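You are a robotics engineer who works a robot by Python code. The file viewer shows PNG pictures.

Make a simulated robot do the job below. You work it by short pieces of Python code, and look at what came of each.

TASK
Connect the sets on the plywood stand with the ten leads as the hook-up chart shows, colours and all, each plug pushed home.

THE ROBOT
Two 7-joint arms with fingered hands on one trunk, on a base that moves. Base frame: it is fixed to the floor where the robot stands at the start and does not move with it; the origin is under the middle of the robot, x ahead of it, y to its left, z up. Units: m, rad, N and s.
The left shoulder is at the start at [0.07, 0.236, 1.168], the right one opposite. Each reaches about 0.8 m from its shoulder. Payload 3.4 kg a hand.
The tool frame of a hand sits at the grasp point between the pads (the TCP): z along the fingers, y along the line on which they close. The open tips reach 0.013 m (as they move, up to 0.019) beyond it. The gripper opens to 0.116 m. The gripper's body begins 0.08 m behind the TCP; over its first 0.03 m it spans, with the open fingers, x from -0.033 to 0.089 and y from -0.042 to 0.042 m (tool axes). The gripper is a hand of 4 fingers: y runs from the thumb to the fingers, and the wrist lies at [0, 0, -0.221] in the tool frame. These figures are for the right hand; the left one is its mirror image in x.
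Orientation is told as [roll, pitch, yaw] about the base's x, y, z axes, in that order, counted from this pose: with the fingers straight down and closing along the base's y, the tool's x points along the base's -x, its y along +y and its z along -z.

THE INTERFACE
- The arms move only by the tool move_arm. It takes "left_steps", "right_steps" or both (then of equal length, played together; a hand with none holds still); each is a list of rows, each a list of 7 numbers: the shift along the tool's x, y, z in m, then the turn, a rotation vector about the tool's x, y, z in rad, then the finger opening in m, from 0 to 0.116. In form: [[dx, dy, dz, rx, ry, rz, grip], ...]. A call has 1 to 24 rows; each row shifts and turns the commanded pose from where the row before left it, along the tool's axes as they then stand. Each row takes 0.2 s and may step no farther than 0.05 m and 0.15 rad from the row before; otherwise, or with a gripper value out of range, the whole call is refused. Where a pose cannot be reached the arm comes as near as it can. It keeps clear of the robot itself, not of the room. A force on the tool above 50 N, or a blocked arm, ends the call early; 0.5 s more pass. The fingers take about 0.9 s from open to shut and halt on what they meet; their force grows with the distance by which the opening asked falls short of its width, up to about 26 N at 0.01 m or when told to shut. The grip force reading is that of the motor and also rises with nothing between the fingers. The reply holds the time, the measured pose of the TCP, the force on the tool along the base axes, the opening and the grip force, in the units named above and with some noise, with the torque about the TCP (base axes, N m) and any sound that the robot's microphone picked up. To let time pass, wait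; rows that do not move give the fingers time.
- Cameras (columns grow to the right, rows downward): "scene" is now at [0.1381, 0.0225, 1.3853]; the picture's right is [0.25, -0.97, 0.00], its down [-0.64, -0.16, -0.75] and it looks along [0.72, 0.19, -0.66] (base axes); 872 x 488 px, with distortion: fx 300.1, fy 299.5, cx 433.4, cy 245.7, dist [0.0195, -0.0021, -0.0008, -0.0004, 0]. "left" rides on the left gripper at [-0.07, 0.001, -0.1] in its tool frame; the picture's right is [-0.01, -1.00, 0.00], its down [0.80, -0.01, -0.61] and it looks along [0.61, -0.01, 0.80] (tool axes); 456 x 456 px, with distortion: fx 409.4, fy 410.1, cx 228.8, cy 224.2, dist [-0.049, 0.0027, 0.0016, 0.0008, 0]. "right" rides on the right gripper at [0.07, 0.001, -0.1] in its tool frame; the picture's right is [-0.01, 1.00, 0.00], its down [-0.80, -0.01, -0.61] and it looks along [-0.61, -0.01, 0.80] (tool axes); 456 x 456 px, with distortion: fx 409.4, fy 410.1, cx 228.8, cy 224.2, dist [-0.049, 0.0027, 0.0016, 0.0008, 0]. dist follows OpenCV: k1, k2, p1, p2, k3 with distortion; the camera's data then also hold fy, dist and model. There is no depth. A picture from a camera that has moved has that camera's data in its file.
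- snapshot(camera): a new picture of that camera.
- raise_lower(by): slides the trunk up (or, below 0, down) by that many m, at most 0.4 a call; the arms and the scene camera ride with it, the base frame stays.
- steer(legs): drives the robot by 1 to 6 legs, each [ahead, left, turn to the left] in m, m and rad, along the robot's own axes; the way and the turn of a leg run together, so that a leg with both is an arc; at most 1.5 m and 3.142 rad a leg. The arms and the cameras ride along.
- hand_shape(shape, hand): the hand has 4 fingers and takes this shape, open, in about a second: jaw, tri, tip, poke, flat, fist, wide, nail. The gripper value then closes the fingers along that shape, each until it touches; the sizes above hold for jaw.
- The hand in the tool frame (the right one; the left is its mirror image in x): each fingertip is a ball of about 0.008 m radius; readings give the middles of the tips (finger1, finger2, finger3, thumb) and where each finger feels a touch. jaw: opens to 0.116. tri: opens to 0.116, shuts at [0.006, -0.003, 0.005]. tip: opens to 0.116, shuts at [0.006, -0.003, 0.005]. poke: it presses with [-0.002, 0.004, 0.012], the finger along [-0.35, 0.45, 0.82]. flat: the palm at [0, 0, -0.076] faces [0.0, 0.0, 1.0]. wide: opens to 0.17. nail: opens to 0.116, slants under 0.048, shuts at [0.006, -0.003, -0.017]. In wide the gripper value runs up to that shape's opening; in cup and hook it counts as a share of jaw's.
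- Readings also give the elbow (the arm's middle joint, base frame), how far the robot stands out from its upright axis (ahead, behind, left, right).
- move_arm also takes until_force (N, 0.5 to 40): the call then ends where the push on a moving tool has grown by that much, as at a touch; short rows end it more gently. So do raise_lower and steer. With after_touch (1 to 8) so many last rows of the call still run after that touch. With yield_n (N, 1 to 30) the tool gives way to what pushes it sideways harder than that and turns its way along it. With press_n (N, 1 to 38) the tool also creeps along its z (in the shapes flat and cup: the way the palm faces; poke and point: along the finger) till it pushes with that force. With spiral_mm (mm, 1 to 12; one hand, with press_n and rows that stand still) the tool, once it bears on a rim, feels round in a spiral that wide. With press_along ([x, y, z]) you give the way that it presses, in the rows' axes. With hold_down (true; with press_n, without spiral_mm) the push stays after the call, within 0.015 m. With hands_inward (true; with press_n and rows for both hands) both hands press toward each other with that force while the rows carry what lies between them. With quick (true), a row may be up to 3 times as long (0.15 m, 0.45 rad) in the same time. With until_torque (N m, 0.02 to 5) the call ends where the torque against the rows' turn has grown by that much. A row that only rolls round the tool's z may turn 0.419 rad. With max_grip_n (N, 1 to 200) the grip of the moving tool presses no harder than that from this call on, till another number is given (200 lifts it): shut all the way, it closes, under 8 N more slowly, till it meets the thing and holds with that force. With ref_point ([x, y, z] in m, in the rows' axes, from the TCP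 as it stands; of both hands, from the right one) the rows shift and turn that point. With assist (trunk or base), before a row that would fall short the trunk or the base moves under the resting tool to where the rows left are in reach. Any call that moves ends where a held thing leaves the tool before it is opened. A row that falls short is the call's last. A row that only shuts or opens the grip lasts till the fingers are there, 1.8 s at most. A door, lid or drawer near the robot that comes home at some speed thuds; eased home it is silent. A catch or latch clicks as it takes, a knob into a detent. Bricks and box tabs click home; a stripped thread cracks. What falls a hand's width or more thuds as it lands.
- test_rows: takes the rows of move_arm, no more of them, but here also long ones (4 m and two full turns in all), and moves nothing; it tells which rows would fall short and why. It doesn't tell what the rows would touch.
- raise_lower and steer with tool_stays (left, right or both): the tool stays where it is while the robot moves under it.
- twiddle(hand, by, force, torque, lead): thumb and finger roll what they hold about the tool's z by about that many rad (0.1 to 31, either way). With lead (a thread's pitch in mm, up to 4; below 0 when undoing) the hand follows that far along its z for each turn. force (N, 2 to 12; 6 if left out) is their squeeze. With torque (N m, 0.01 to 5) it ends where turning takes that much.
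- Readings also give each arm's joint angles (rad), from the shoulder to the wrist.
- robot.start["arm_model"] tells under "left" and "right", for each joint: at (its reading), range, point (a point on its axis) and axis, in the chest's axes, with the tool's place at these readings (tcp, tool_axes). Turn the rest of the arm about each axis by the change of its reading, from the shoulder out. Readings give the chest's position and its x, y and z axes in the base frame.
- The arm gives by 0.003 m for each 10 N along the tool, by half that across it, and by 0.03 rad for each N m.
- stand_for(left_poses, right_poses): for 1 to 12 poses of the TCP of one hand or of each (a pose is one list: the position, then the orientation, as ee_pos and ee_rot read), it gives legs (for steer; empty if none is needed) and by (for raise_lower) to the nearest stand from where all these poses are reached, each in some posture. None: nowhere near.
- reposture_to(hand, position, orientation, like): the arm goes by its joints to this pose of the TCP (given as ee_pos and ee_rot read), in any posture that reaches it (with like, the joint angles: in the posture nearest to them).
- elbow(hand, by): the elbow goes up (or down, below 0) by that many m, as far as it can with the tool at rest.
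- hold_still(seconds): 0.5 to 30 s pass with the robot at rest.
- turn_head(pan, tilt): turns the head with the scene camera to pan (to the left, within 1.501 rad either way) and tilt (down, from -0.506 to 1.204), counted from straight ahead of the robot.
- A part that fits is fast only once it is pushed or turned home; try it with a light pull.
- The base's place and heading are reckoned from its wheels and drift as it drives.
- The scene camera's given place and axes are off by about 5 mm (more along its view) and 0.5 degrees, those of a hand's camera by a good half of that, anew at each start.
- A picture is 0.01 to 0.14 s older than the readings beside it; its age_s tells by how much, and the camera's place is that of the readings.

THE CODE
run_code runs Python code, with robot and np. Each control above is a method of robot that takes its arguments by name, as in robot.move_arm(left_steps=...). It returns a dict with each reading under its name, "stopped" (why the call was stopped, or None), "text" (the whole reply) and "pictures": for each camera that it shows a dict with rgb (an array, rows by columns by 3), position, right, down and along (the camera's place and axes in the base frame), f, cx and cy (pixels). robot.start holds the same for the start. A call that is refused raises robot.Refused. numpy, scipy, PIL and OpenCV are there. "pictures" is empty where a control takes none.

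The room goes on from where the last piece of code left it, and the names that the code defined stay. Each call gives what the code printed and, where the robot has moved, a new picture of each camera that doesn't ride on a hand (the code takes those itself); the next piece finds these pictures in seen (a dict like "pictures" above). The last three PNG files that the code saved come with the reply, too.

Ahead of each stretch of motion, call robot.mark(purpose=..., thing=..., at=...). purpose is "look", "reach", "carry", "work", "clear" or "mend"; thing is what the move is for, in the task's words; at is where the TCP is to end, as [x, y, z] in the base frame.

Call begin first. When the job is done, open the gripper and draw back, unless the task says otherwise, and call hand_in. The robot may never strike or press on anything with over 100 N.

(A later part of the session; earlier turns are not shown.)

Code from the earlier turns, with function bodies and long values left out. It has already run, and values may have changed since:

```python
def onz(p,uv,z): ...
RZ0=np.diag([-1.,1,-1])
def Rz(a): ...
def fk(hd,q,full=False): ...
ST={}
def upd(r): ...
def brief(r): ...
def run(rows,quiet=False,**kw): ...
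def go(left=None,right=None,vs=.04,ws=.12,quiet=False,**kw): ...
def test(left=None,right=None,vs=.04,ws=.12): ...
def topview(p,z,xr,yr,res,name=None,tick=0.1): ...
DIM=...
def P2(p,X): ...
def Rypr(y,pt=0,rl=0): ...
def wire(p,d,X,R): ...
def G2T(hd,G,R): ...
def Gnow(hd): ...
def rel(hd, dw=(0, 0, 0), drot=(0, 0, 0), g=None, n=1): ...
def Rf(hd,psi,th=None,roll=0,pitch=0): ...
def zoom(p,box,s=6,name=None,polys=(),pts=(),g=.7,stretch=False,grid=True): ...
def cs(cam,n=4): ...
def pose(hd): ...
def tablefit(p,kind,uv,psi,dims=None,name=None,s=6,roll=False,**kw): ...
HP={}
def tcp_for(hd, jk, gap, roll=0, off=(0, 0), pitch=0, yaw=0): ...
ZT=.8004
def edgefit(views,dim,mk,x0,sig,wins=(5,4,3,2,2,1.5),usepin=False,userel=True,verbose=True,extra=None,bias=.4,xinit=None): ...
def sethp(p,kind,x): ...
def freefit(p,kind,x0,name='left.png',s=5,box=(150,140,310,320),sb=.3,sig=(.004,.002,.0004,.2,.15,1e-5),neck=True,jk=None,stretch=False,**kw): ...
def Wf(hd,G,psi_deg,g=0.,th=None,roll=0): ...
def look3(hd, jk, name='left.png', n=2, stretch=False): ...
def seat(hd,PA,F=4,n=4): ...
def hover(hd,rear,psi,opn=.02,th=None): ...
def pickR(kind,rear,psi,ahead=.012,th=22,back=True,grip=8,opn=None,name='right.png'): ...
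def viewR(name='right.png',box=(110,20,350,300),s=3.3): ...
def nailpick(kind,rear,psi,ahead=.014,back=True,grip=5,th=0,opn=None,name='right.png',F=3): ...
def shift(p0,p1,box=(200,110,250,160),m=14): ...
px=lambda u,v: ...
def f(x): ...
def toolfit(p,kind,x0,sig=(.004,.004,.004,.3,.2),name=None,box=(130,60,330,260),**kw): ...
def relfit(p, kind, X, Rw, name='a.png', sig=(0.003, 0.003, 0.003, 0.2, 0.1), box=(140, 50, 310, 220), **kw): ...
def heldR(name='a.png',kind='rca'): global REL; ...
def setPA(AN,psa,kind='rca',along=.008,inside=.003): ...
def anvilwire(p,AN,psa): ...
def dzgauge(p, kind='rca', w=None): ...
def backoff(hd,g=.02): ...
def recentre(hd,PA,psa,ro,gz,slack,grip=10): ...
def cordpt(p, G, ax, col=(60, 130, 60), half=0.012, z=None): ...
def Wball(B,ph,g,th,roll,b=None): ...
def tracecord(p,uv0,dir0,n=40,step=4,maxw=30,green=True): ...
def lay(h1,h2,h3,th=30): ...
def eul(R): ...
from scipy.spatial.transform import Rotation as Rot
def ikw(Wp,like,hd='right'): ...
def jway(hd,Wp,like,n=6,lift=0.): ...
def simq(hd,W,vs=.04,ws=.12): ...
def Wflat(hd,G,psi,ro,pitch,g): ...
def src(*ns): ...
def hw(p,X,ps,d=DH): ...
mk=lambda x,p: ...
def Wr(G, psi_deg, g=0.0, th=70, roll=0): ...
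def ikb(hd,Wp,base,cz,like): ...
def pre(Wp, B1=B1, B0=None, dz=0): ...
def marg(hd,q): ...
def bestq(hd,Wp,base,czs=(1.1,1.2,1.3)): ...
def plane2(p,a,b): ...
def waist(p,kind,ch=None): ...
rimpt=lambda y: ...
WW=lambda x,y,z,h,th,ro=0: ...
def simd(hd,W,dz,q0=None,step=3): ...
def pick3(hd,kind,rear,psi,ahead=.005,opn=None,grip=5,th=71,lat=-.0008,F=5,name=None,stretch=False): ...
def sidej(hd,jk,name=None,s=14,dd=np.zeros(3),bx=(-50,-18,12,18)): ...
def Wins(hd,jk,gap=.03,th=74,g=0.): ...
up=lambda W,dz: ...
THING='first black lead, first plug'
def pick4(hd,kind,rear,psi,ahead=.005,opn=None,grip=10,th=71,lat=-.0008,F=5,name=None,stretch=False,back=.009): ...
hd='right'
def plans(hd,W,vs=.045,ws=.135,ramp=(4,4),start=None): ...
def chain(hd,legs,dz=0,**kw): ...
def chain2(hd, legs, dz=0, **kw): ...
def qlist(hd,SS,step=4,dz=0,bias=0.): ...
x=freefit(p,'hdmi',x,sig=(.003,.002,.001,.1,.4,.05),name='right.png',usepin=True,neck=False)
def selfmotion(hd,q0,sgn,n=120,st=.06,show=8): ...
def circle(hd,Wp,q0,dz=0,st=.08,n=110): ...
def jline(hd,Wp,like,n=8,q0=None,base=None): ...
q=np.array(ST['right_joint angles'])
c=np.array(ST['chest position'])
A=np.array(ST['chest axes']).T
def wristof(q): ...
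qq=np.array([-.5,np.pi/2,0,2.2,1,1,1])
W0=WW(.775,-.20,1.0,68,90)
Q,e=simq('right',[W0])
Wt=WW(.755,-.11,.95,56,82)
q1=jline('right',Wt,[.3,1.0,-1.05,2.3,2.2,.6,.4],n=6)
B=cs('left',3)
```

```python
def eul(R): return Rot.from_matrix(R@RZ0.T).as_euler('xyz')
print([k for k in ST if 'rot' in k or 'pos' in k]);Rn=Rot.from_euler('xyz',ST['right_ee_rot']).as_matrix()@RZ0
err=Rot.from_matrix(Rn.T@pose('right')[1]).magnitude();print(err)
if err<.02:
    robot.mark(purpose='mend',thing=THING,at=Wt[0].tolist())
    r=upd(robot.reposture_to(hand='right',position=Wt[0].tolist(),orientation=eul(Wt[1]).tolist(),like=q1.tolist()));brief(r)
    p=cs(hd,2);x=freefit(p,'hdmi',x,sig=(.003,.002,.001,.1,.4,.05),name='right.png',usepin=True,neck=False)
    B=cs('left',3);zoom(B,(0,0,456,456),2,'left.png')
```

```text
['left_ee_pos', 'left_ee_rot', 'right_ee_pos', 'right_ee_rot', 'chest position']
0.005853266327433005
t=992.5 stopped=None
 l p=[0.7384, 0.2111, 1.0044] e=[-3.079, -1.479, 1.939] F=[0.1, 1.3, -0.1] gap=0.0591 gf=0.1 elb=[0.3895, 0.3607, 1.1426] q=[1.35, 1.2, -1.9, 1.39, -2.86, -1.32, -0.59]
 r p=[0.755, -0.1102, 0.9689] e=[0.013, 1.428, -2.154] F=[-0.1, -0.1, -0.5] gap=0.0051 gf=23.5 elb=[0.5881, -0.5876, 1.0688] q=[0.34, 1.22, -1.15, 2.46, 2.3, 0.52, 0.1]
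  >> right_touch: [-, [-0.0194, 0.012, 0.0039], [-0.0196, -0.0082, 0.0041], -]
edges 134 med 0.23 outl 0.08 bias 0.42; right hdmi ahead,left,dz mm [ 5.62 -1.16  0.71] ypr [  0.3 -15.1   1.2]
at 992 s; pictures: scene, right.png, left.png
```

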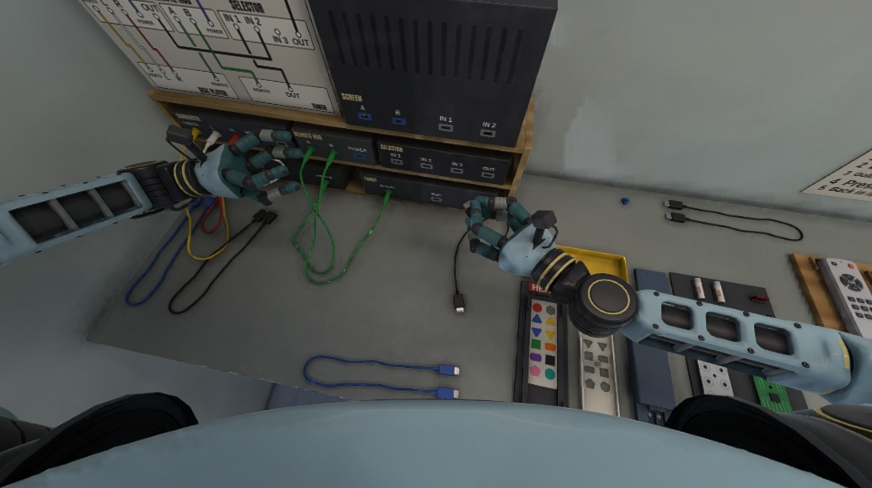

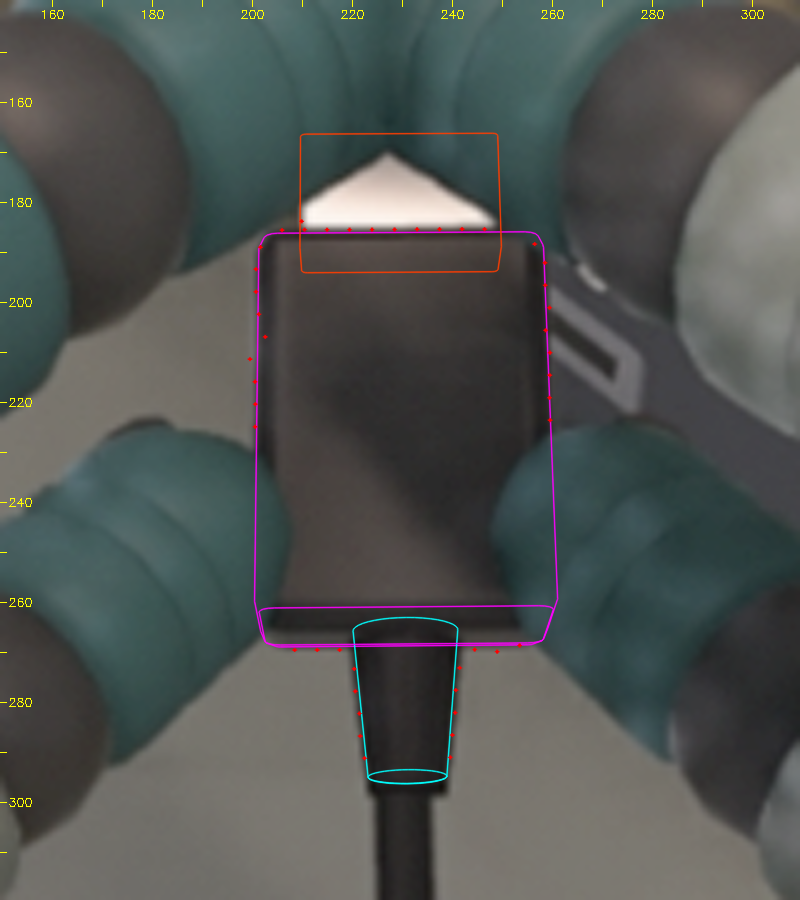

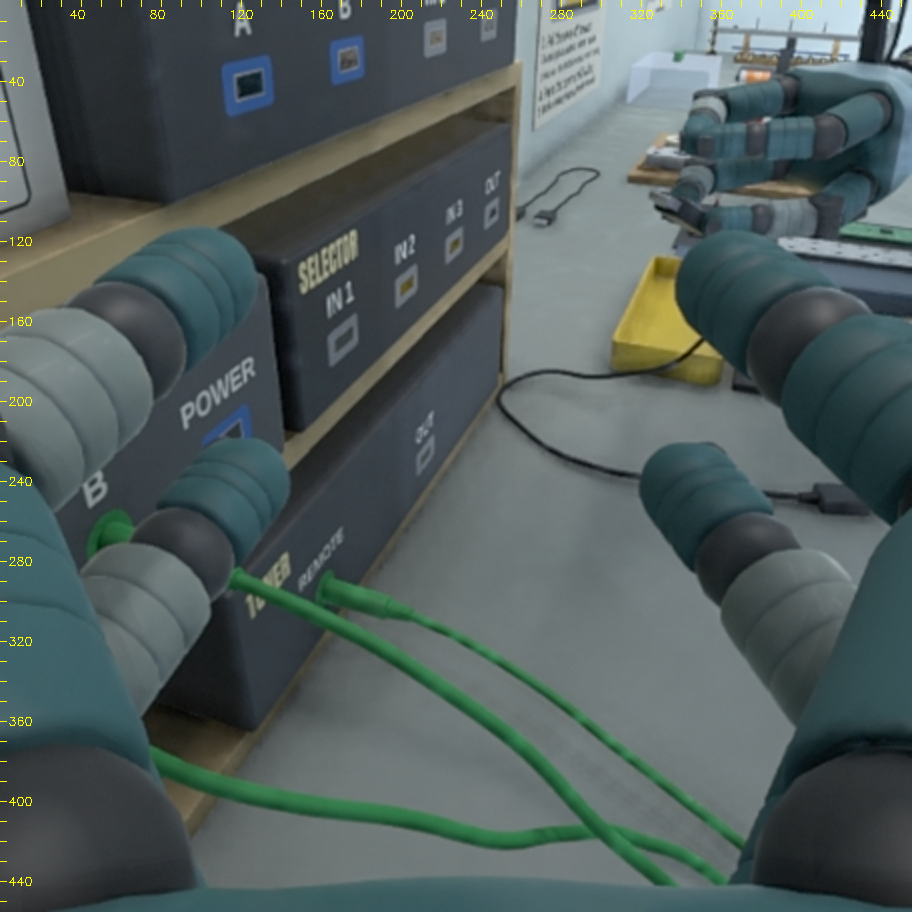

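```python
W=[WW(.755,-.04,.88,25,74),WW(.765,-.012,.835,5,71),WW(.77,-.012,ZT+.014,4,71)]
r=test(right=W)
robot.mark(purpose='mend',thing=THING,at=W[-1][0].tolist())
r=go(right=W,vs=.03,ws=.1)
p=cs(hd,2);x=freefit(p,'hdmi',x,sig=(.003,.002,.001,.1,.4,.05),name='right.png',usepin=True,neck=False)
B=cs('left',3);zoom(B,(200,120,456,360),4,'left.png')
```

```text
10 rows: every row is in reach
right fingertips at the last pose, as now bent (base frame): [[0.781, -0.018, 0.85], [0.77, -0.028, 0.814], [0.768, 0.0, 0.814], [0.78, -0.008, 0.85]]
t=995.2 stopped=None
 l p=[0.7392, 0.2106, 1.0054] e=[-3.078, -1.479, 1.937] F=[-0.7, -0.9, 0.3] gap=0.0591 gf=0.1 elb=[0.3893, 0.3633, 1.1453] q=[1.35, 1.2, -1.9, 1.39, -2.86, -1.32, -0.59]
 r p=[0.7721, -0.0127, 0.8352] e=[-0.017, 1.237, -3.087] F=[-0.8, 0.0, 0.6] gap=0.0051 gf=24.1 elb=[0.5439, -0.3324, 0.9166] q=[0.26, 0.07, -1.25, 1.62, 2.17, 1.49, -0.08]
  >> right_touch: [-, [-0.0193, 0.0123, 0.0047], [-0.0187, -0.0074, 0.004], -] | right joints allow a turn about the tool's z of: [3.142, -3.316]
edges 124 med 0.31 outl 0.06 bias 0.26; right hdmi ahead,left,dz mm [ 6.13 -1.15  1.64] ypr [ -0.2 -14.2   0.4]
at 995 s; pictures: scene, right.png, left.png
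```

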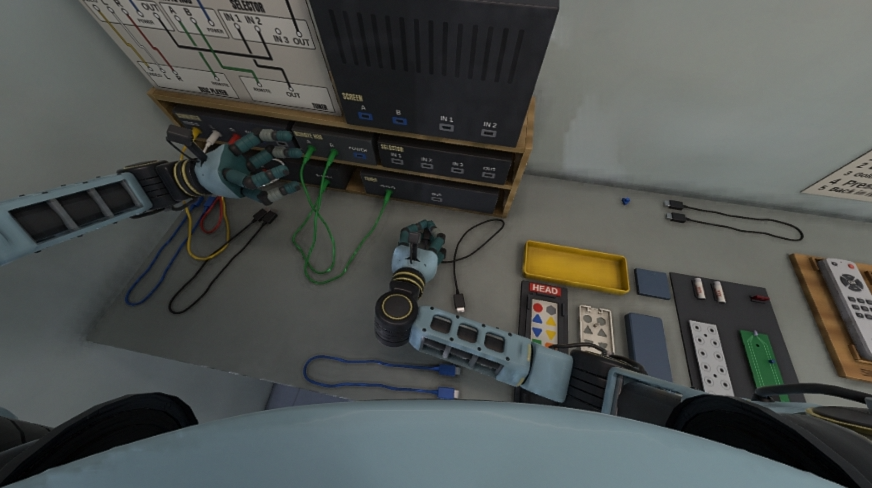

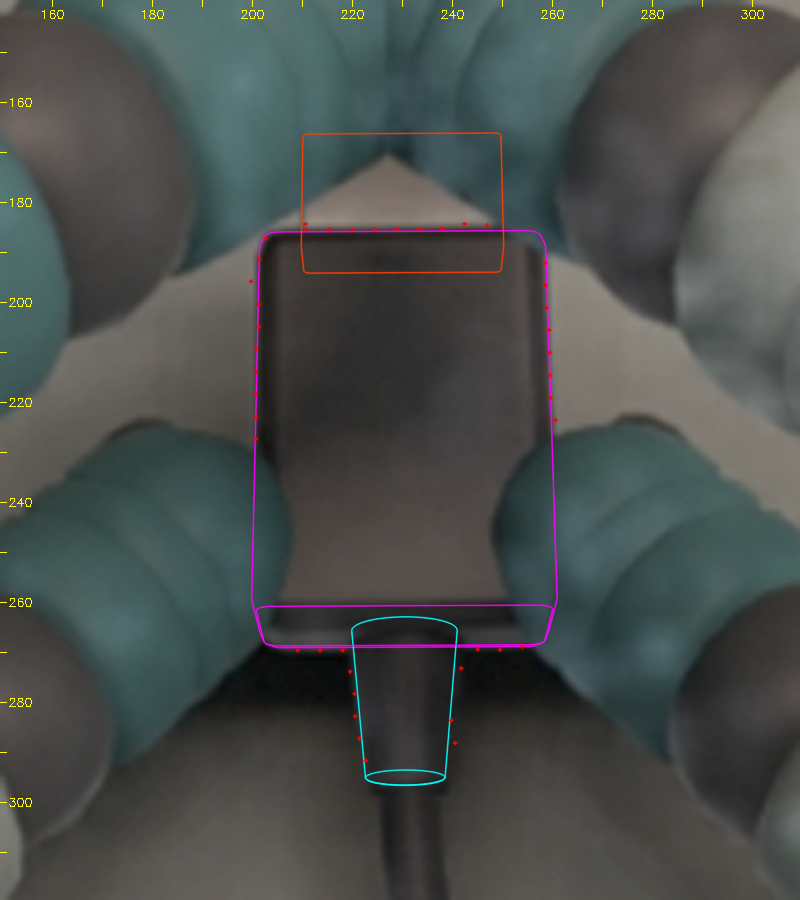

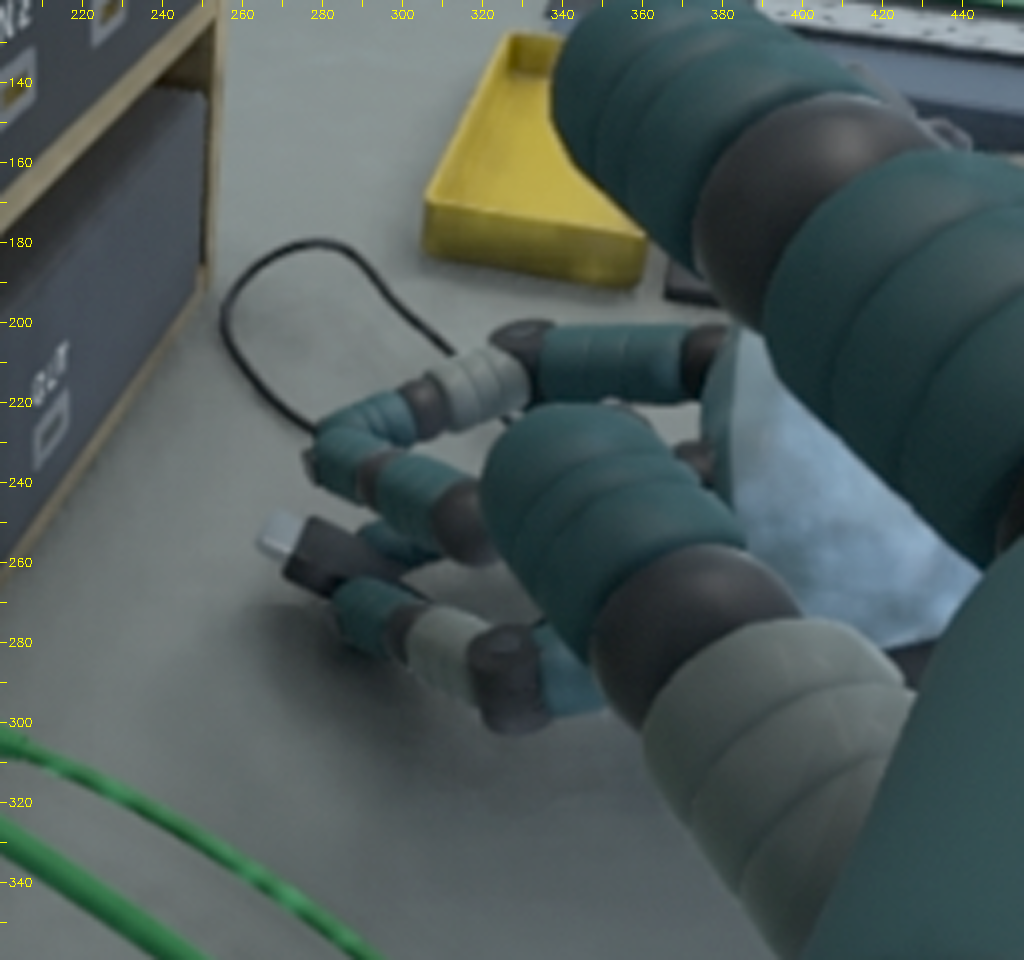

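```python
def relevel(hd,kind,grip=12,F=5,fwd=0.):
    opn=2*DIM[kind]['W']+.0005;R=pose(hd)[1];dn=(R.T@[0,0,-1.]).tolist()
    r=run({hd:rel(hd,[0,0,ZT+.0095-Gnow(hd)[2]],n=2)},quiet=True)
    r=run({hd:[[0,0,0,0,0,0,0.]]+[[0,0,0,0,0,0,opn]]*3+[[0,0,0,0,0,0,0.]]*2},press_n=F,press_along=dn,max_grip_n=grip,quiet=True)
    p=cs(hd,3);print('G',Gnow(hd),r[hd+'_wrist_force'],r.get(hd+'_touch'),r[hd+'_fingertips'],r['t'],r['stopped'])
    x=freefit(p,kind,[.005,0,DIM[kind]['H']-.0075,0,np.radians(-1),0],sig=(.004,.002,.0003,.1,.01),name=hd+'.png',usepin=True,neck=False);sethp(p,kind,x);return p
p=relevel(hd,'hdmi')
B=cs('left',3);zoom(B,(200,120,456,360),4,'left.png')
```

```text
G [ 0.7685 -0.0105  0.8074] [0.3, -0.5, 5.5] [None, [-0.0215, 0.0136, 0.0076], [-0.0181, -0.0103, 0.0047], None] [[0.019, 0.0064, 0.004], [-0.0187, 0.0161, 0.0038], [-0.0191, -0.0154, 0.004], [0.0191, -0.005, 0.004]] 999.2 None
edges 86 med 0.27 outl 0.07 bias -0.23; right hdmi ahead,left,dz mm [ 4.99  0.08 -2.41] ypr [ 3.1 -0.6  0. ]
at 999 s; pictures: scene, right.png, left.png
```

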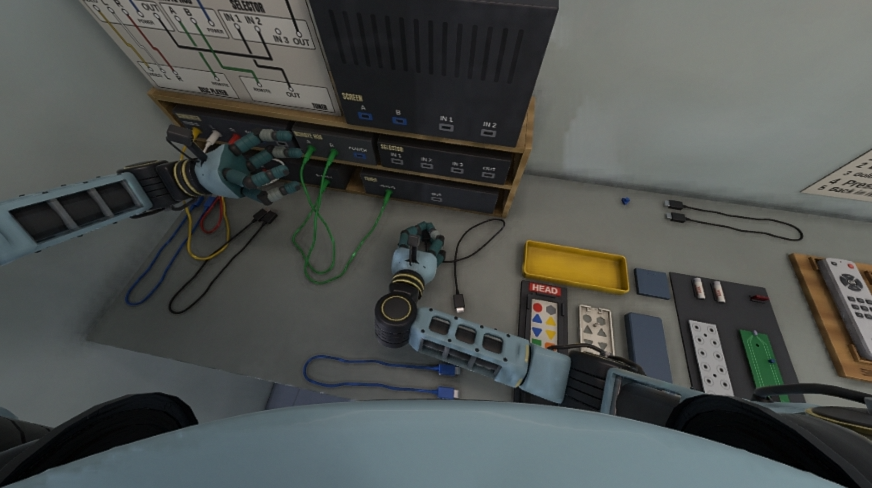

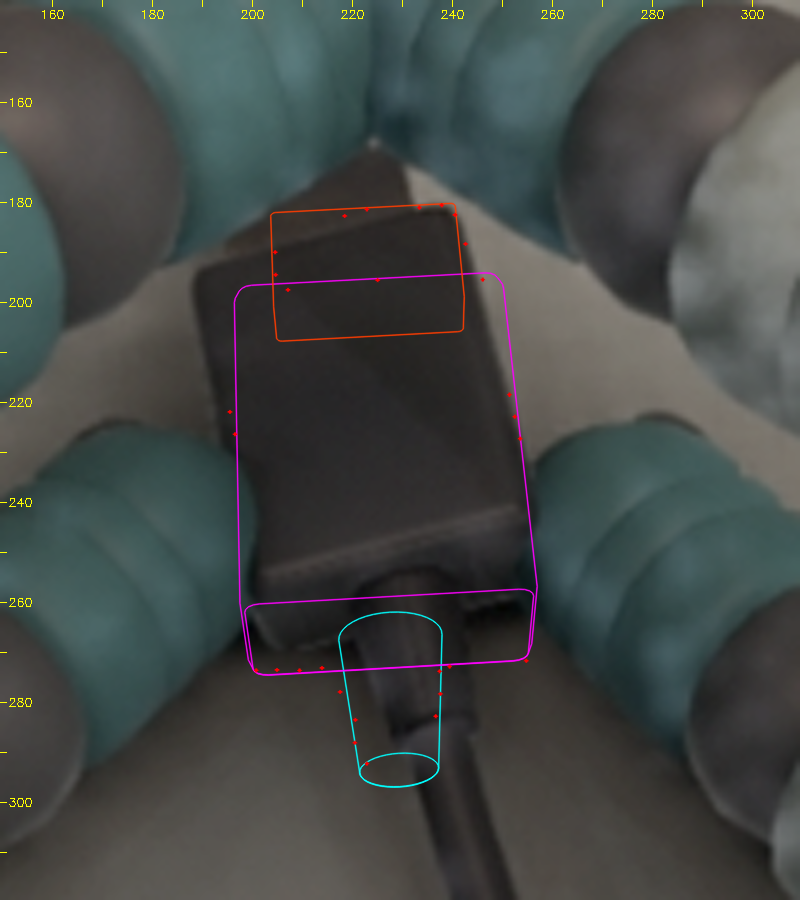

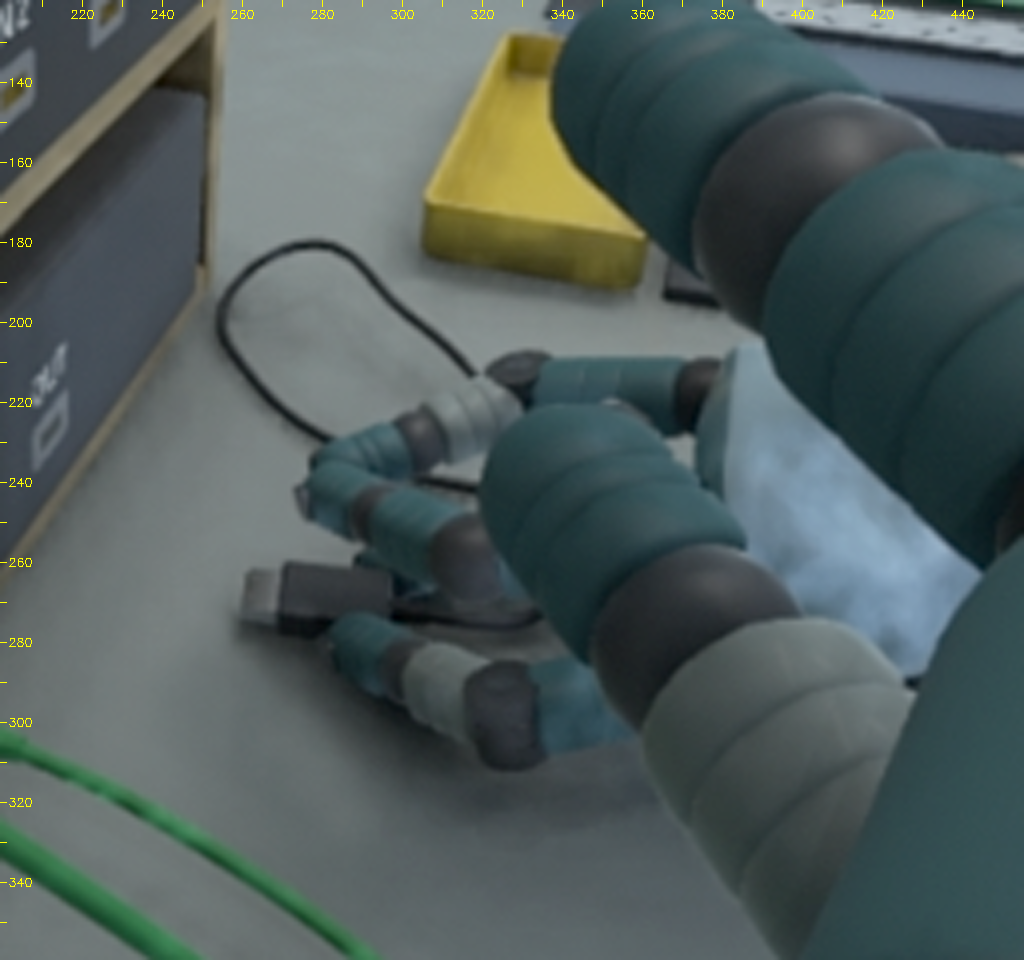

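```python
X,psi=tablefit(p,'hdmi',(229,257),np.radians(15),name='right.png',usepin=True)
print(Rz(-psi)@(Gnow(hd)-X))
```

```text
edges 114 med 0.28 outl 0.05 bias 0.66; hdmi rear [ 0.7669 -0.0115  0.8056] psi 15.2
[0.0019 0.0005 0.0018]
at 999 s; pictures: right.png
```

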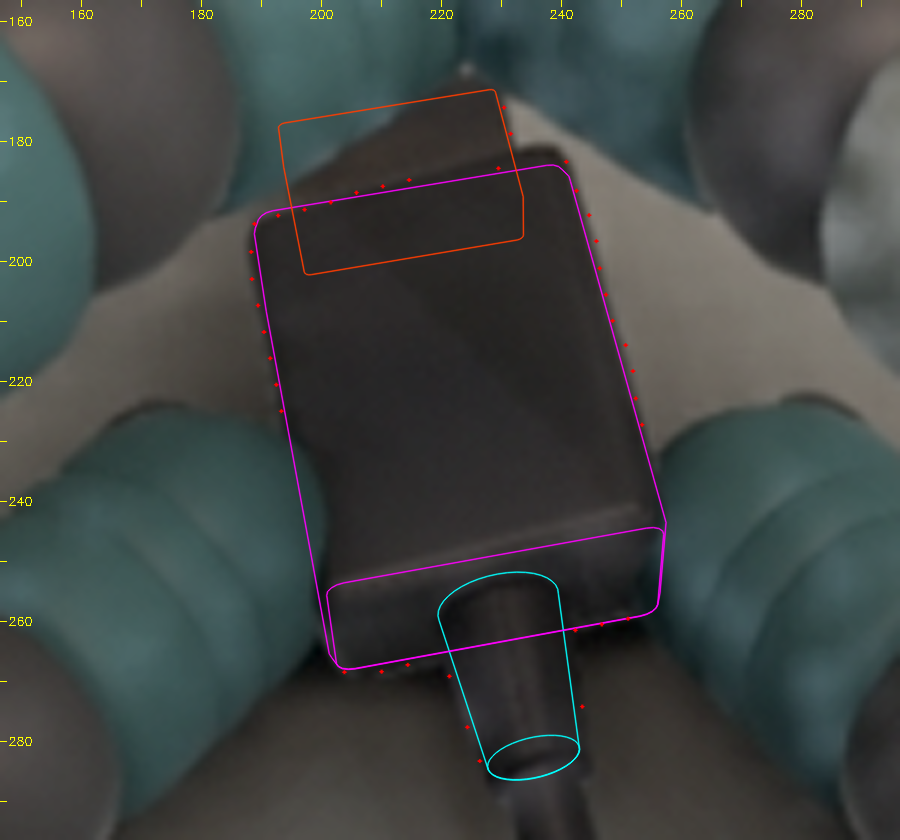

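```python
ps=np.radians(17);Rp=Rf(hd,ps,np.radians(71));G=Gnow(hd).copy();G[2]=ZT+.0098
r=run({hd:[[0,0,0,0,0,0,.025]]},quiet=True)
r=go(right=[(G2T(hd,G,Rp),Rp,.025)],vs=.004,ws=.07,quiet=True)
p=cs(hd,3);X,psi=tablefit(p,'hdmi',P2(p,X)[0],np.radians(17),name='right.png',usepin=True)
print(Rz(-psi)@(Gnow(hd)-X))
```

```text
edges 77 med 0.26 outl 0.14 bias 0.08; hdmi rear [ 0.7664 -0.0129  0.8056] psi 16.7
[0.0023 0.0009 0.003 ]
at 1004 s; pictures: scene, right.png
```

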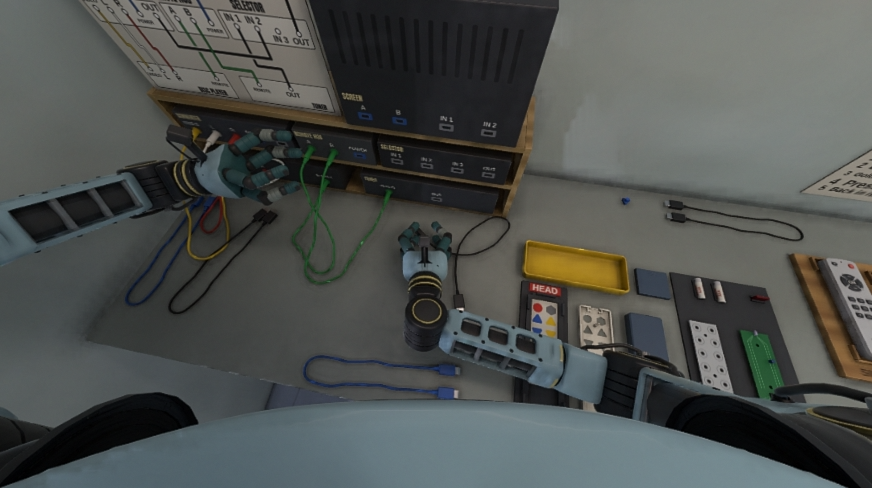

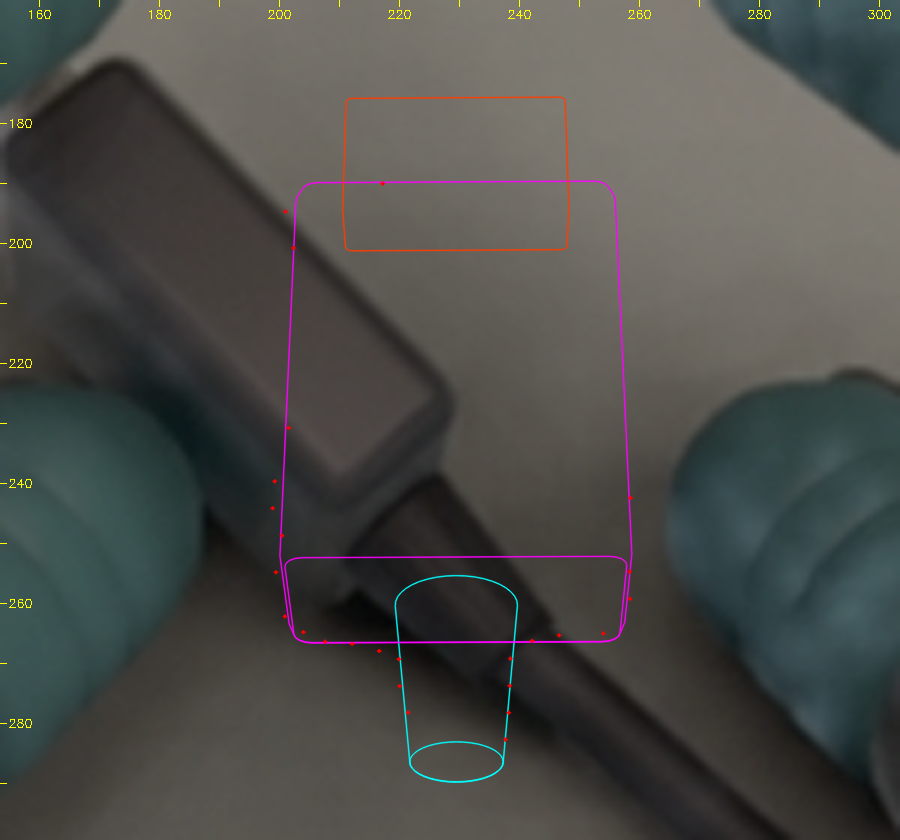

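```python
robot.mark(purpose='mend',thing=THING,at=[.755,-.025,.87])
r=go(right=[Wf(hd,Gnow(hd)+[-.004,.002,.012],17,.035,71),Wf(hd,[.755,-.03,.85],40,.035,71)],vs=.015,ws=.1)
p=cs(hd,3);zoom(p,(0,0,456,456),2,'right.png')
S=cs('scene',6);topview(S,ZT+.004,(.5,.95),(-.3,.2),.0006,'a.png',tick=.05)
B=cs('left',3);zoom(B,(200,120,456,360),4,'left.png')
```

```text
t=1005.3 stopped=None
 l p=[0.7392, 0.2107, 1.0053] e=[-3.074, -1.479, 1.934] F=[0.1, 0.7, -0.2] gap=0.0591 gf=0.0 elb=[0.3848, 0.3585, 1.1434] q=[1.35, 1.2, -1.9, 1.39, -2.86, -1.32, -0.59]
 r p=[0.7576, -0.0292, 0.8706] e=[-0.006, 1.239, -2.45] F=[-0.4, 0.1, -0.8] gap=0.0338 gf=0.1 elb=[0.5937, -0.4726, 0.9574] q=[0.34, 0.62, -1.29, 2.12, 2.49, 0.96, -0.28]
  >> right joints allow a turn about the tool's z of: [4.538, -3.665]
at 1005 s; pictures: scene, right.png, a.png, left.png
```

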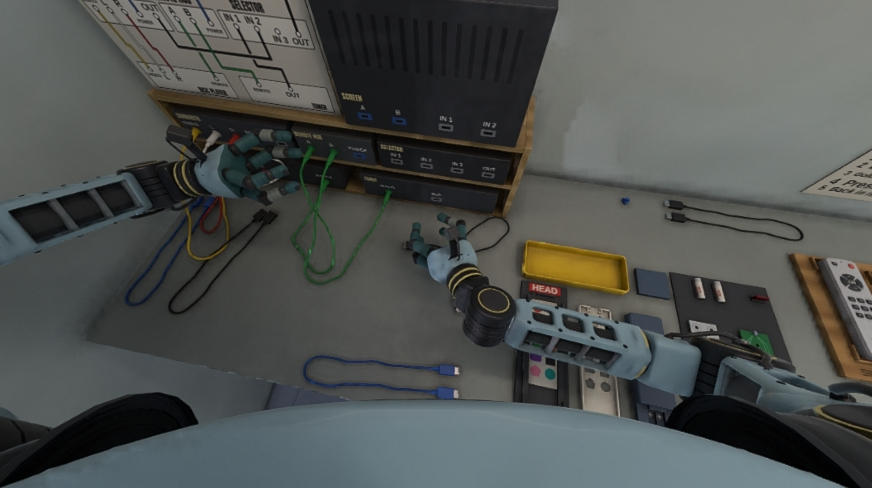

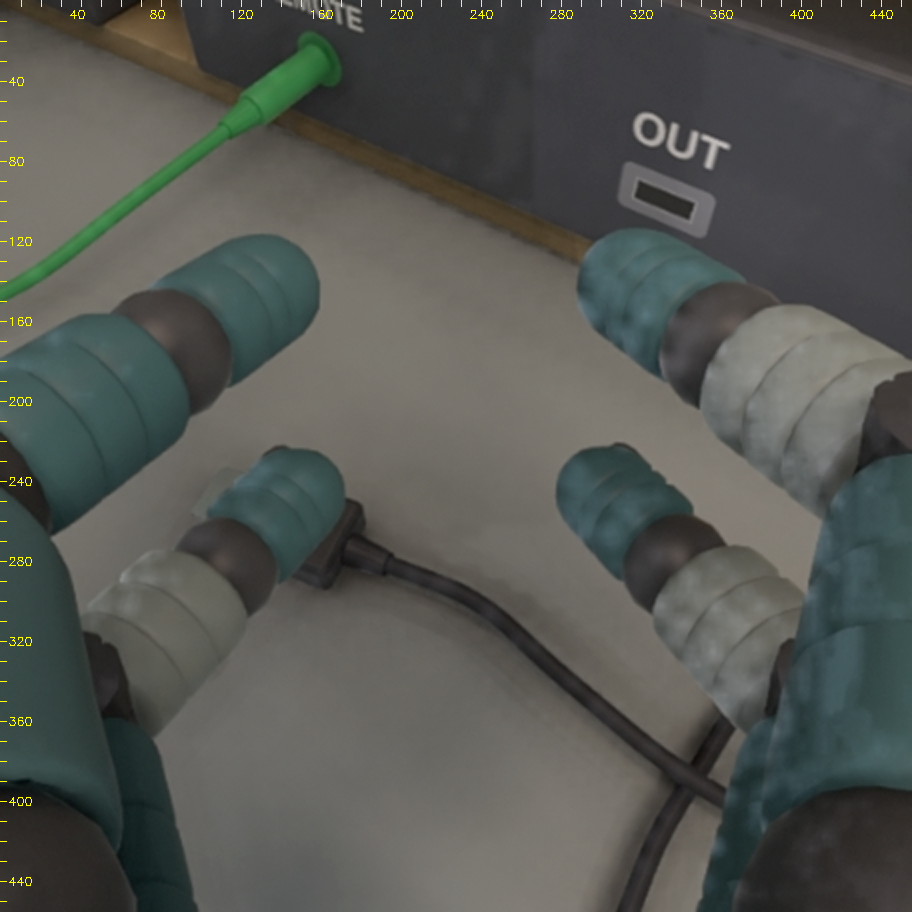

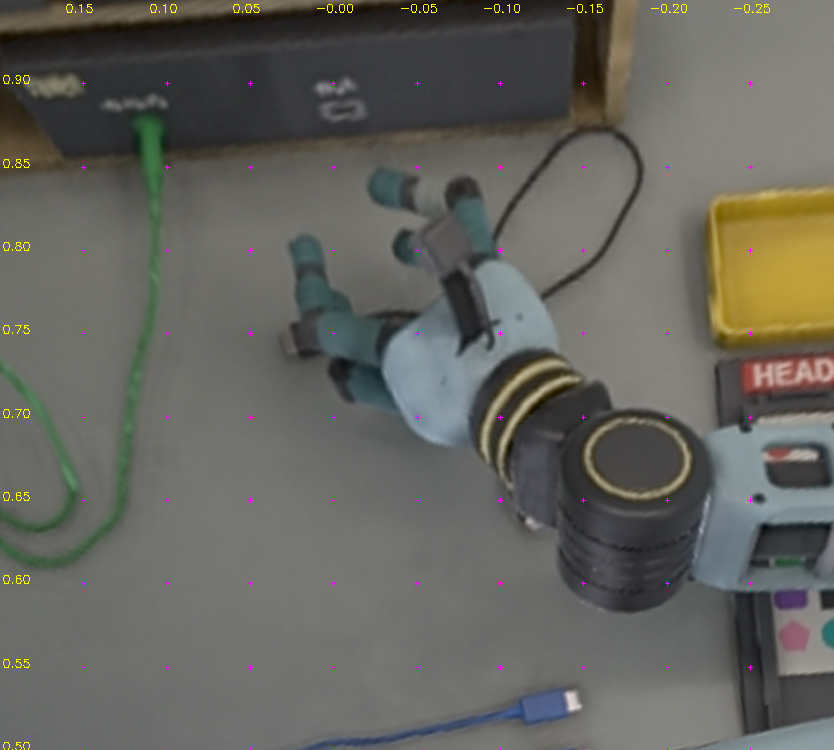

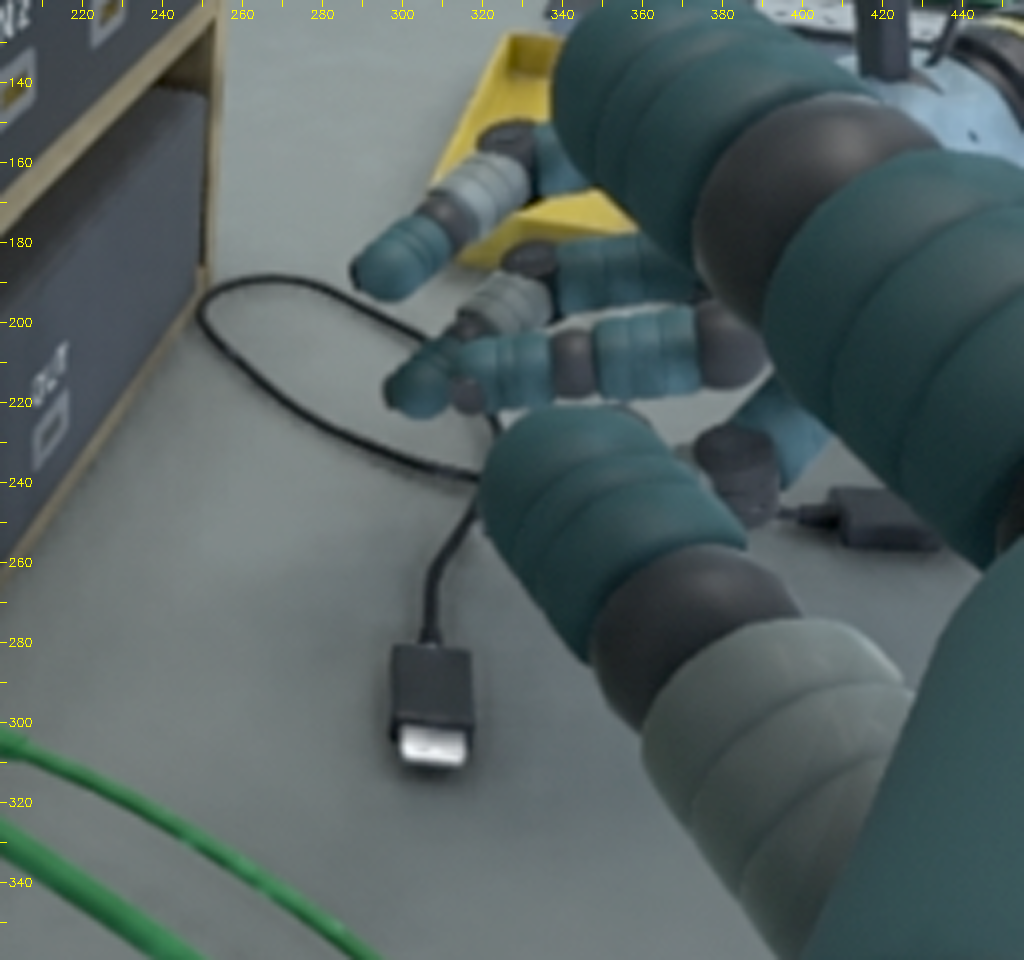

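```python
Xa=onz(p,(175,276),ZT+.0052);print(Xa,onz(B,(307,284),ZT+.0052))
mk=lambda x,p:(DIM['hdmi'],np.array([x[0],x[1],ZT+.0052]),Rypr(x[2]))
xx,M=edgefit([p,B],None,mk,[Xa[0],Xa[1],np.radians(108)],[.004,.004,.3],usepin=True);print(xx[:2],np.degrees(xx[2]))
zoom(B,(270,250,350,330),8,'left.png',wire(B,*mk(xx,B)));zoom(p,(80,210,220,310),6,'right.png',wire(p,*mk(xx,p)))
XA=mk(xx,p)[1];psA=xx[2]
for h in(95,100,105,110):
    W=Wf(hd,XA+[0,0,.003],h,.024,71);Q,e=simq(hd,[W]);print(h,np.round(Q[-1],2),'%.3f'%e,'wrist',np.round(W[0]-W[1][:,2]*.221,3))
```

```text
[ 0.7513 -0.0028  0.8056] [ 0.7517 -0.0034  0.8056]
edges 109 med 0.35 outl 0.13 bias 0.05; [ 0.7515 -0.0013] 107.00940869784128
95 [ 0.9   0.71 -1.62  1.63  2.81 -0.31 -0.36] 0.000 wrist [ 0.77  -0.207  0.9  ]
100 [ 0.95  0.68 -1.65  1.56  2.81 -0.43 -0.36] 0.000 wrist [ 0.787 -0.205  0.9  ]
105 [ 0.99  0.65 -1.68  1.48  2.81 -0.55 -0.36] 0.000 wrist [ 0.805 -0.201  0.9  ]
110 [ 1.02  0.6  -1.7   1.4   2.81 -0.67 -0.37] 0.000 wrist [ 0.822 -0.195  0.9  ]
at 1005 s; pictures: left.png, right.png
```

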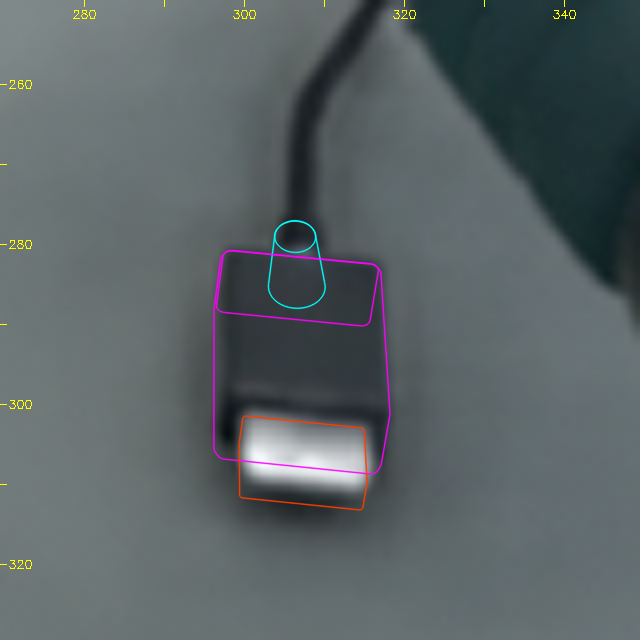

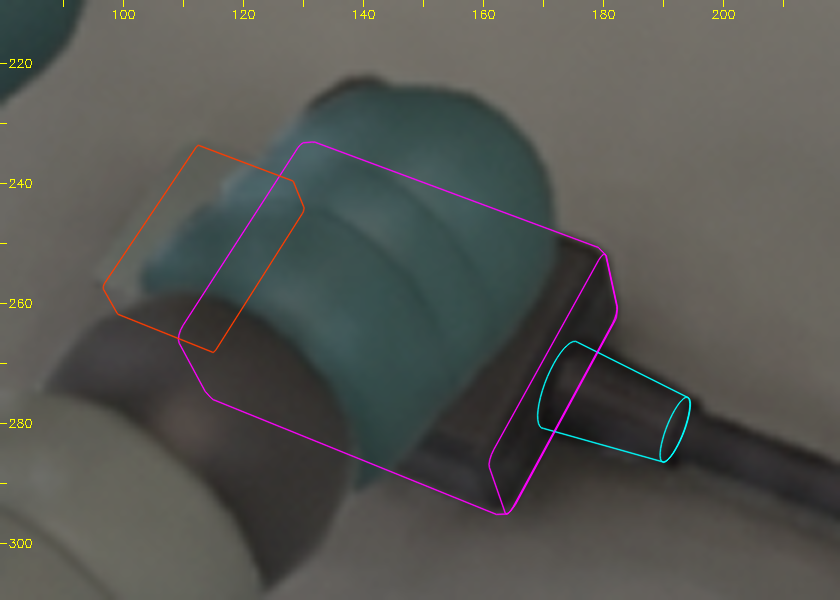

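```python
HV=hover(hd,XA,np.radians(106),.024,71);HV=up(HV,.002)
r=test(right=[HV])
robot.mark(purpose='reach',thing=THING,at=HV[0].tolist())
r=go(right=[HV],ws=.13)
p=cs(hd,3);X,psi=tablefit(p,'hdmi',P2(p,XA)[0],psA,name='right.png',usepin=True)
```

```text
11 rows: every row is in reach
right fingertips at the last pose, as now bent (base frame): [[0.775, 0.009, 0.866], [0.777, -0.003, 0.83], [0.729, -0.017, 0.83], [0.726, -0.005, 0.866]]
t=1007.8 stopped=None
 l p=[0.7393, 0.2105, 1.0054] e=[-3.074, -1.479, 1.935] F=[0.2, -0.4, 0.4] gap=0.0591 gf=0.0 elb=[0.3848, 0.3585, 1.1434] q=[1.35, 1.2, -1.9, 1.39, -2.86, -1.32, -0.59]
 r p=[0.7528, -0.0072, 0.8494] e=[0.009, 1.24, -1.283] F=[0.3, 0.0, -0.2] gap=0.0250 gf=0.0 elb=[0.6842, -0.4632, 1.0357] q=[0.85, 0.7, -1.43, 1.56, 2.47, -0.62, -0.11]
  >> right joints allow a turn about the tool's z of: [3.316, -3.142]
edges 195 med 0.19 outl 0.07 bias 0.03; hdmi rear [ 0.7515 -0.0019  0.8056] psi 106.6
at 1008 s; pictures: scene, right.png
```

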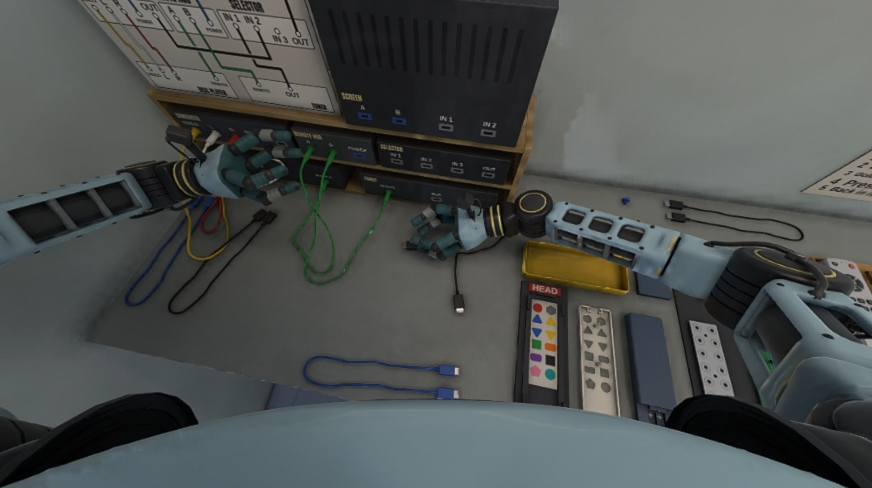

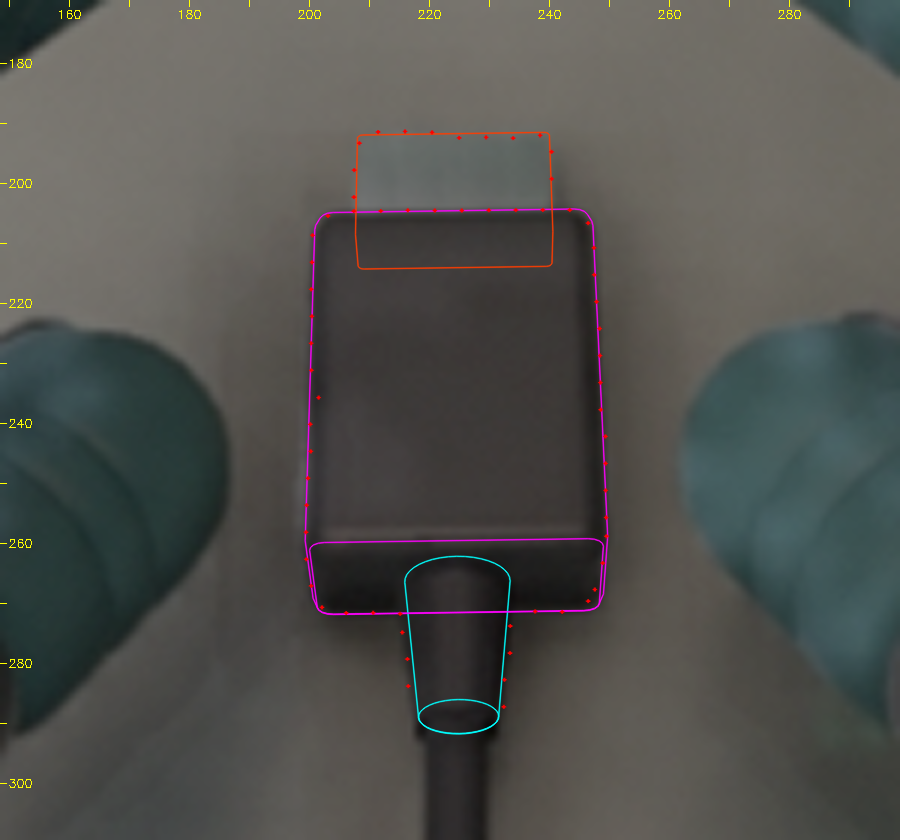

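```python
p=pick3(hd,'hdmi',X,psi,ahead=.0045,opn=.024,grip=12,th=71)
jk='tuOUT'
Pt=tcp_for(hd,jk,.008,off=(0,.002));o,R=pose(hd)
W=[(o+[0,0,.02],R,0.),WW(.765,-.005,.85,65,72),WW(.785,-.018,.848,20,72),(Pt[0],Pt[1],0.)]
r=test(right=W)
```

```text
off [1.4 0.4 0. ] G [0.7494 0.0029 0.8085] [-0.4, 0.5, 3.8] [None, [-0.0189, 0.0097, 0.0042], [-0.0187, -0.0096, 0.0042], None] [[0.0184, 0.0049, 0.0036], [-0.0198, 0.0152, 0.0052], [-0.0184, -0.0148, 0.0039], [0.019, -0.006, 0.0037]] 1015.3
edges 143 med 0.15 outl 0.03 bias 0.06; right hdmi ahead,left,dz mm [ 4.82  0.81 -2.33] ypr [-0.8 -1.  -0. ]
17 rows: every row is in reach
right fingertips at the last pose, as now bent (base frame): [[0.834, -0.022, 0.875], [0.823, -0.034, 0.839], [0.82, -0.004, 0.839], [0.832, -0.012, 0.875]]
at 1018 s; pictures: scene, right.png
```

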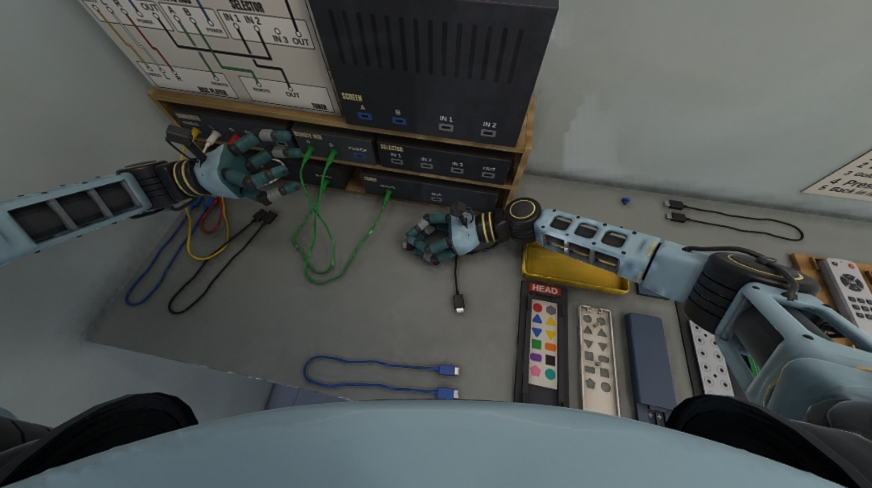

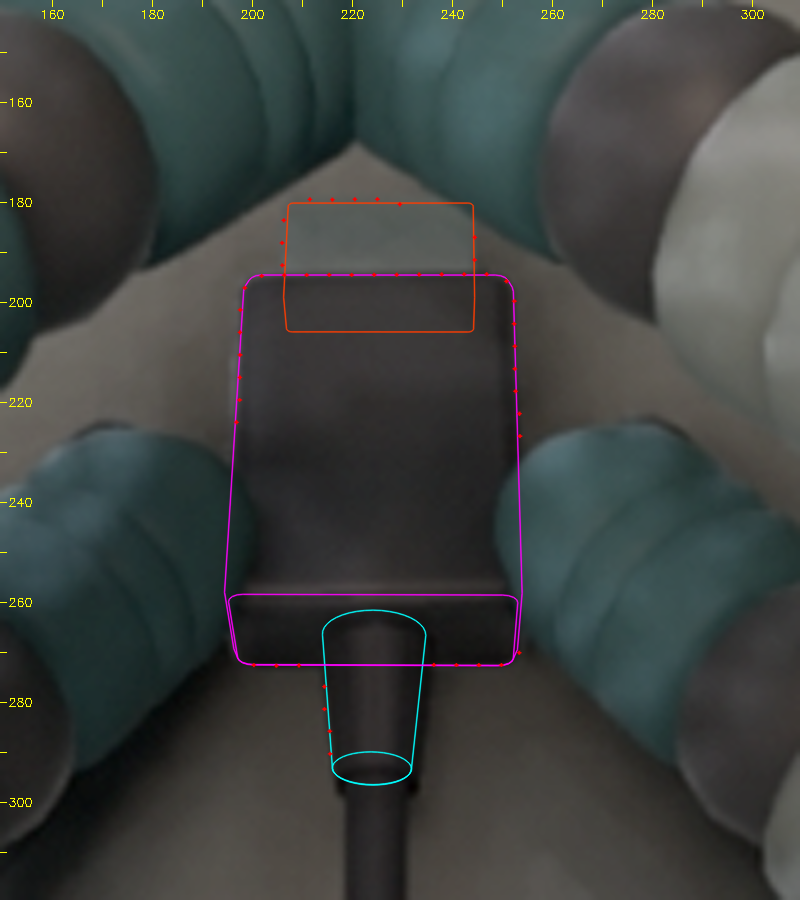

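```python
robot.mark(purpose='carry',thing=THING,at=Pt[0].tolist())
r=go(right=W,vs=.025,ws=.12,max_grip_n=16)
p=cs(hd,2);x=freefit(p,'hdmi',HP[hd]['f'],sig=(.003,.002,.0005,.1,.1,.05),name='a.png',usepin=True,neck=False);sethp(p,'hdmi',x)
p,e,dd=look3(hd,jk,name='right.png')
B=sidej(hd,jk,bx=(-18,-22,52,22),s=12)
```

```text
t=1022.8 stopped=None
 l p=[0.7393, 0.2105, 1.0055] e=[-3.076, -1.478, 1.938] F=[-0.3, -0.9, 0.1] gap=0.0591 gf=0.1 elb=[0.3848, 0.3585, 1.1434] q=[1.35, 1.2, -1.9, 1.4, -2.86, -1.32, -0.59]
 r p=[0.8238, -0.0174, 0.8585] e=[0.001, 1.232, -3.049] F=[0.2, 0.3, -0.7] gap=0.0065 gf=16.3 elb=[0.6313, -0.3386, 0.9566] q=[0.6, 0.19, -1.43, 1.66, 2.53, 1.58, 0.01]
  >> right_touch: [-, [-0.0192, 0.0098, 0.0038], [-0.0194, -0.0098, 0.0034], -] | right joints allow a turn about the tool's z of: [3.316, -3.142]
edges 146 med 0.25 outl 0.08 bias 0.43; right hdmi ahead,left,dz mm [ 4.53  0.78 -2.29] ypr [ 0.7 -5.1  0.5]
tip-jack mm (in,left,up) [-5.66  2.22  0.12] ypr [ 1.5 -3.7  0.6]
  by ring [-5.66  2.22  0.12]  if touching: up=-6.30
at 1028 s; pictures: scene, a.png, right.png, left.png
```

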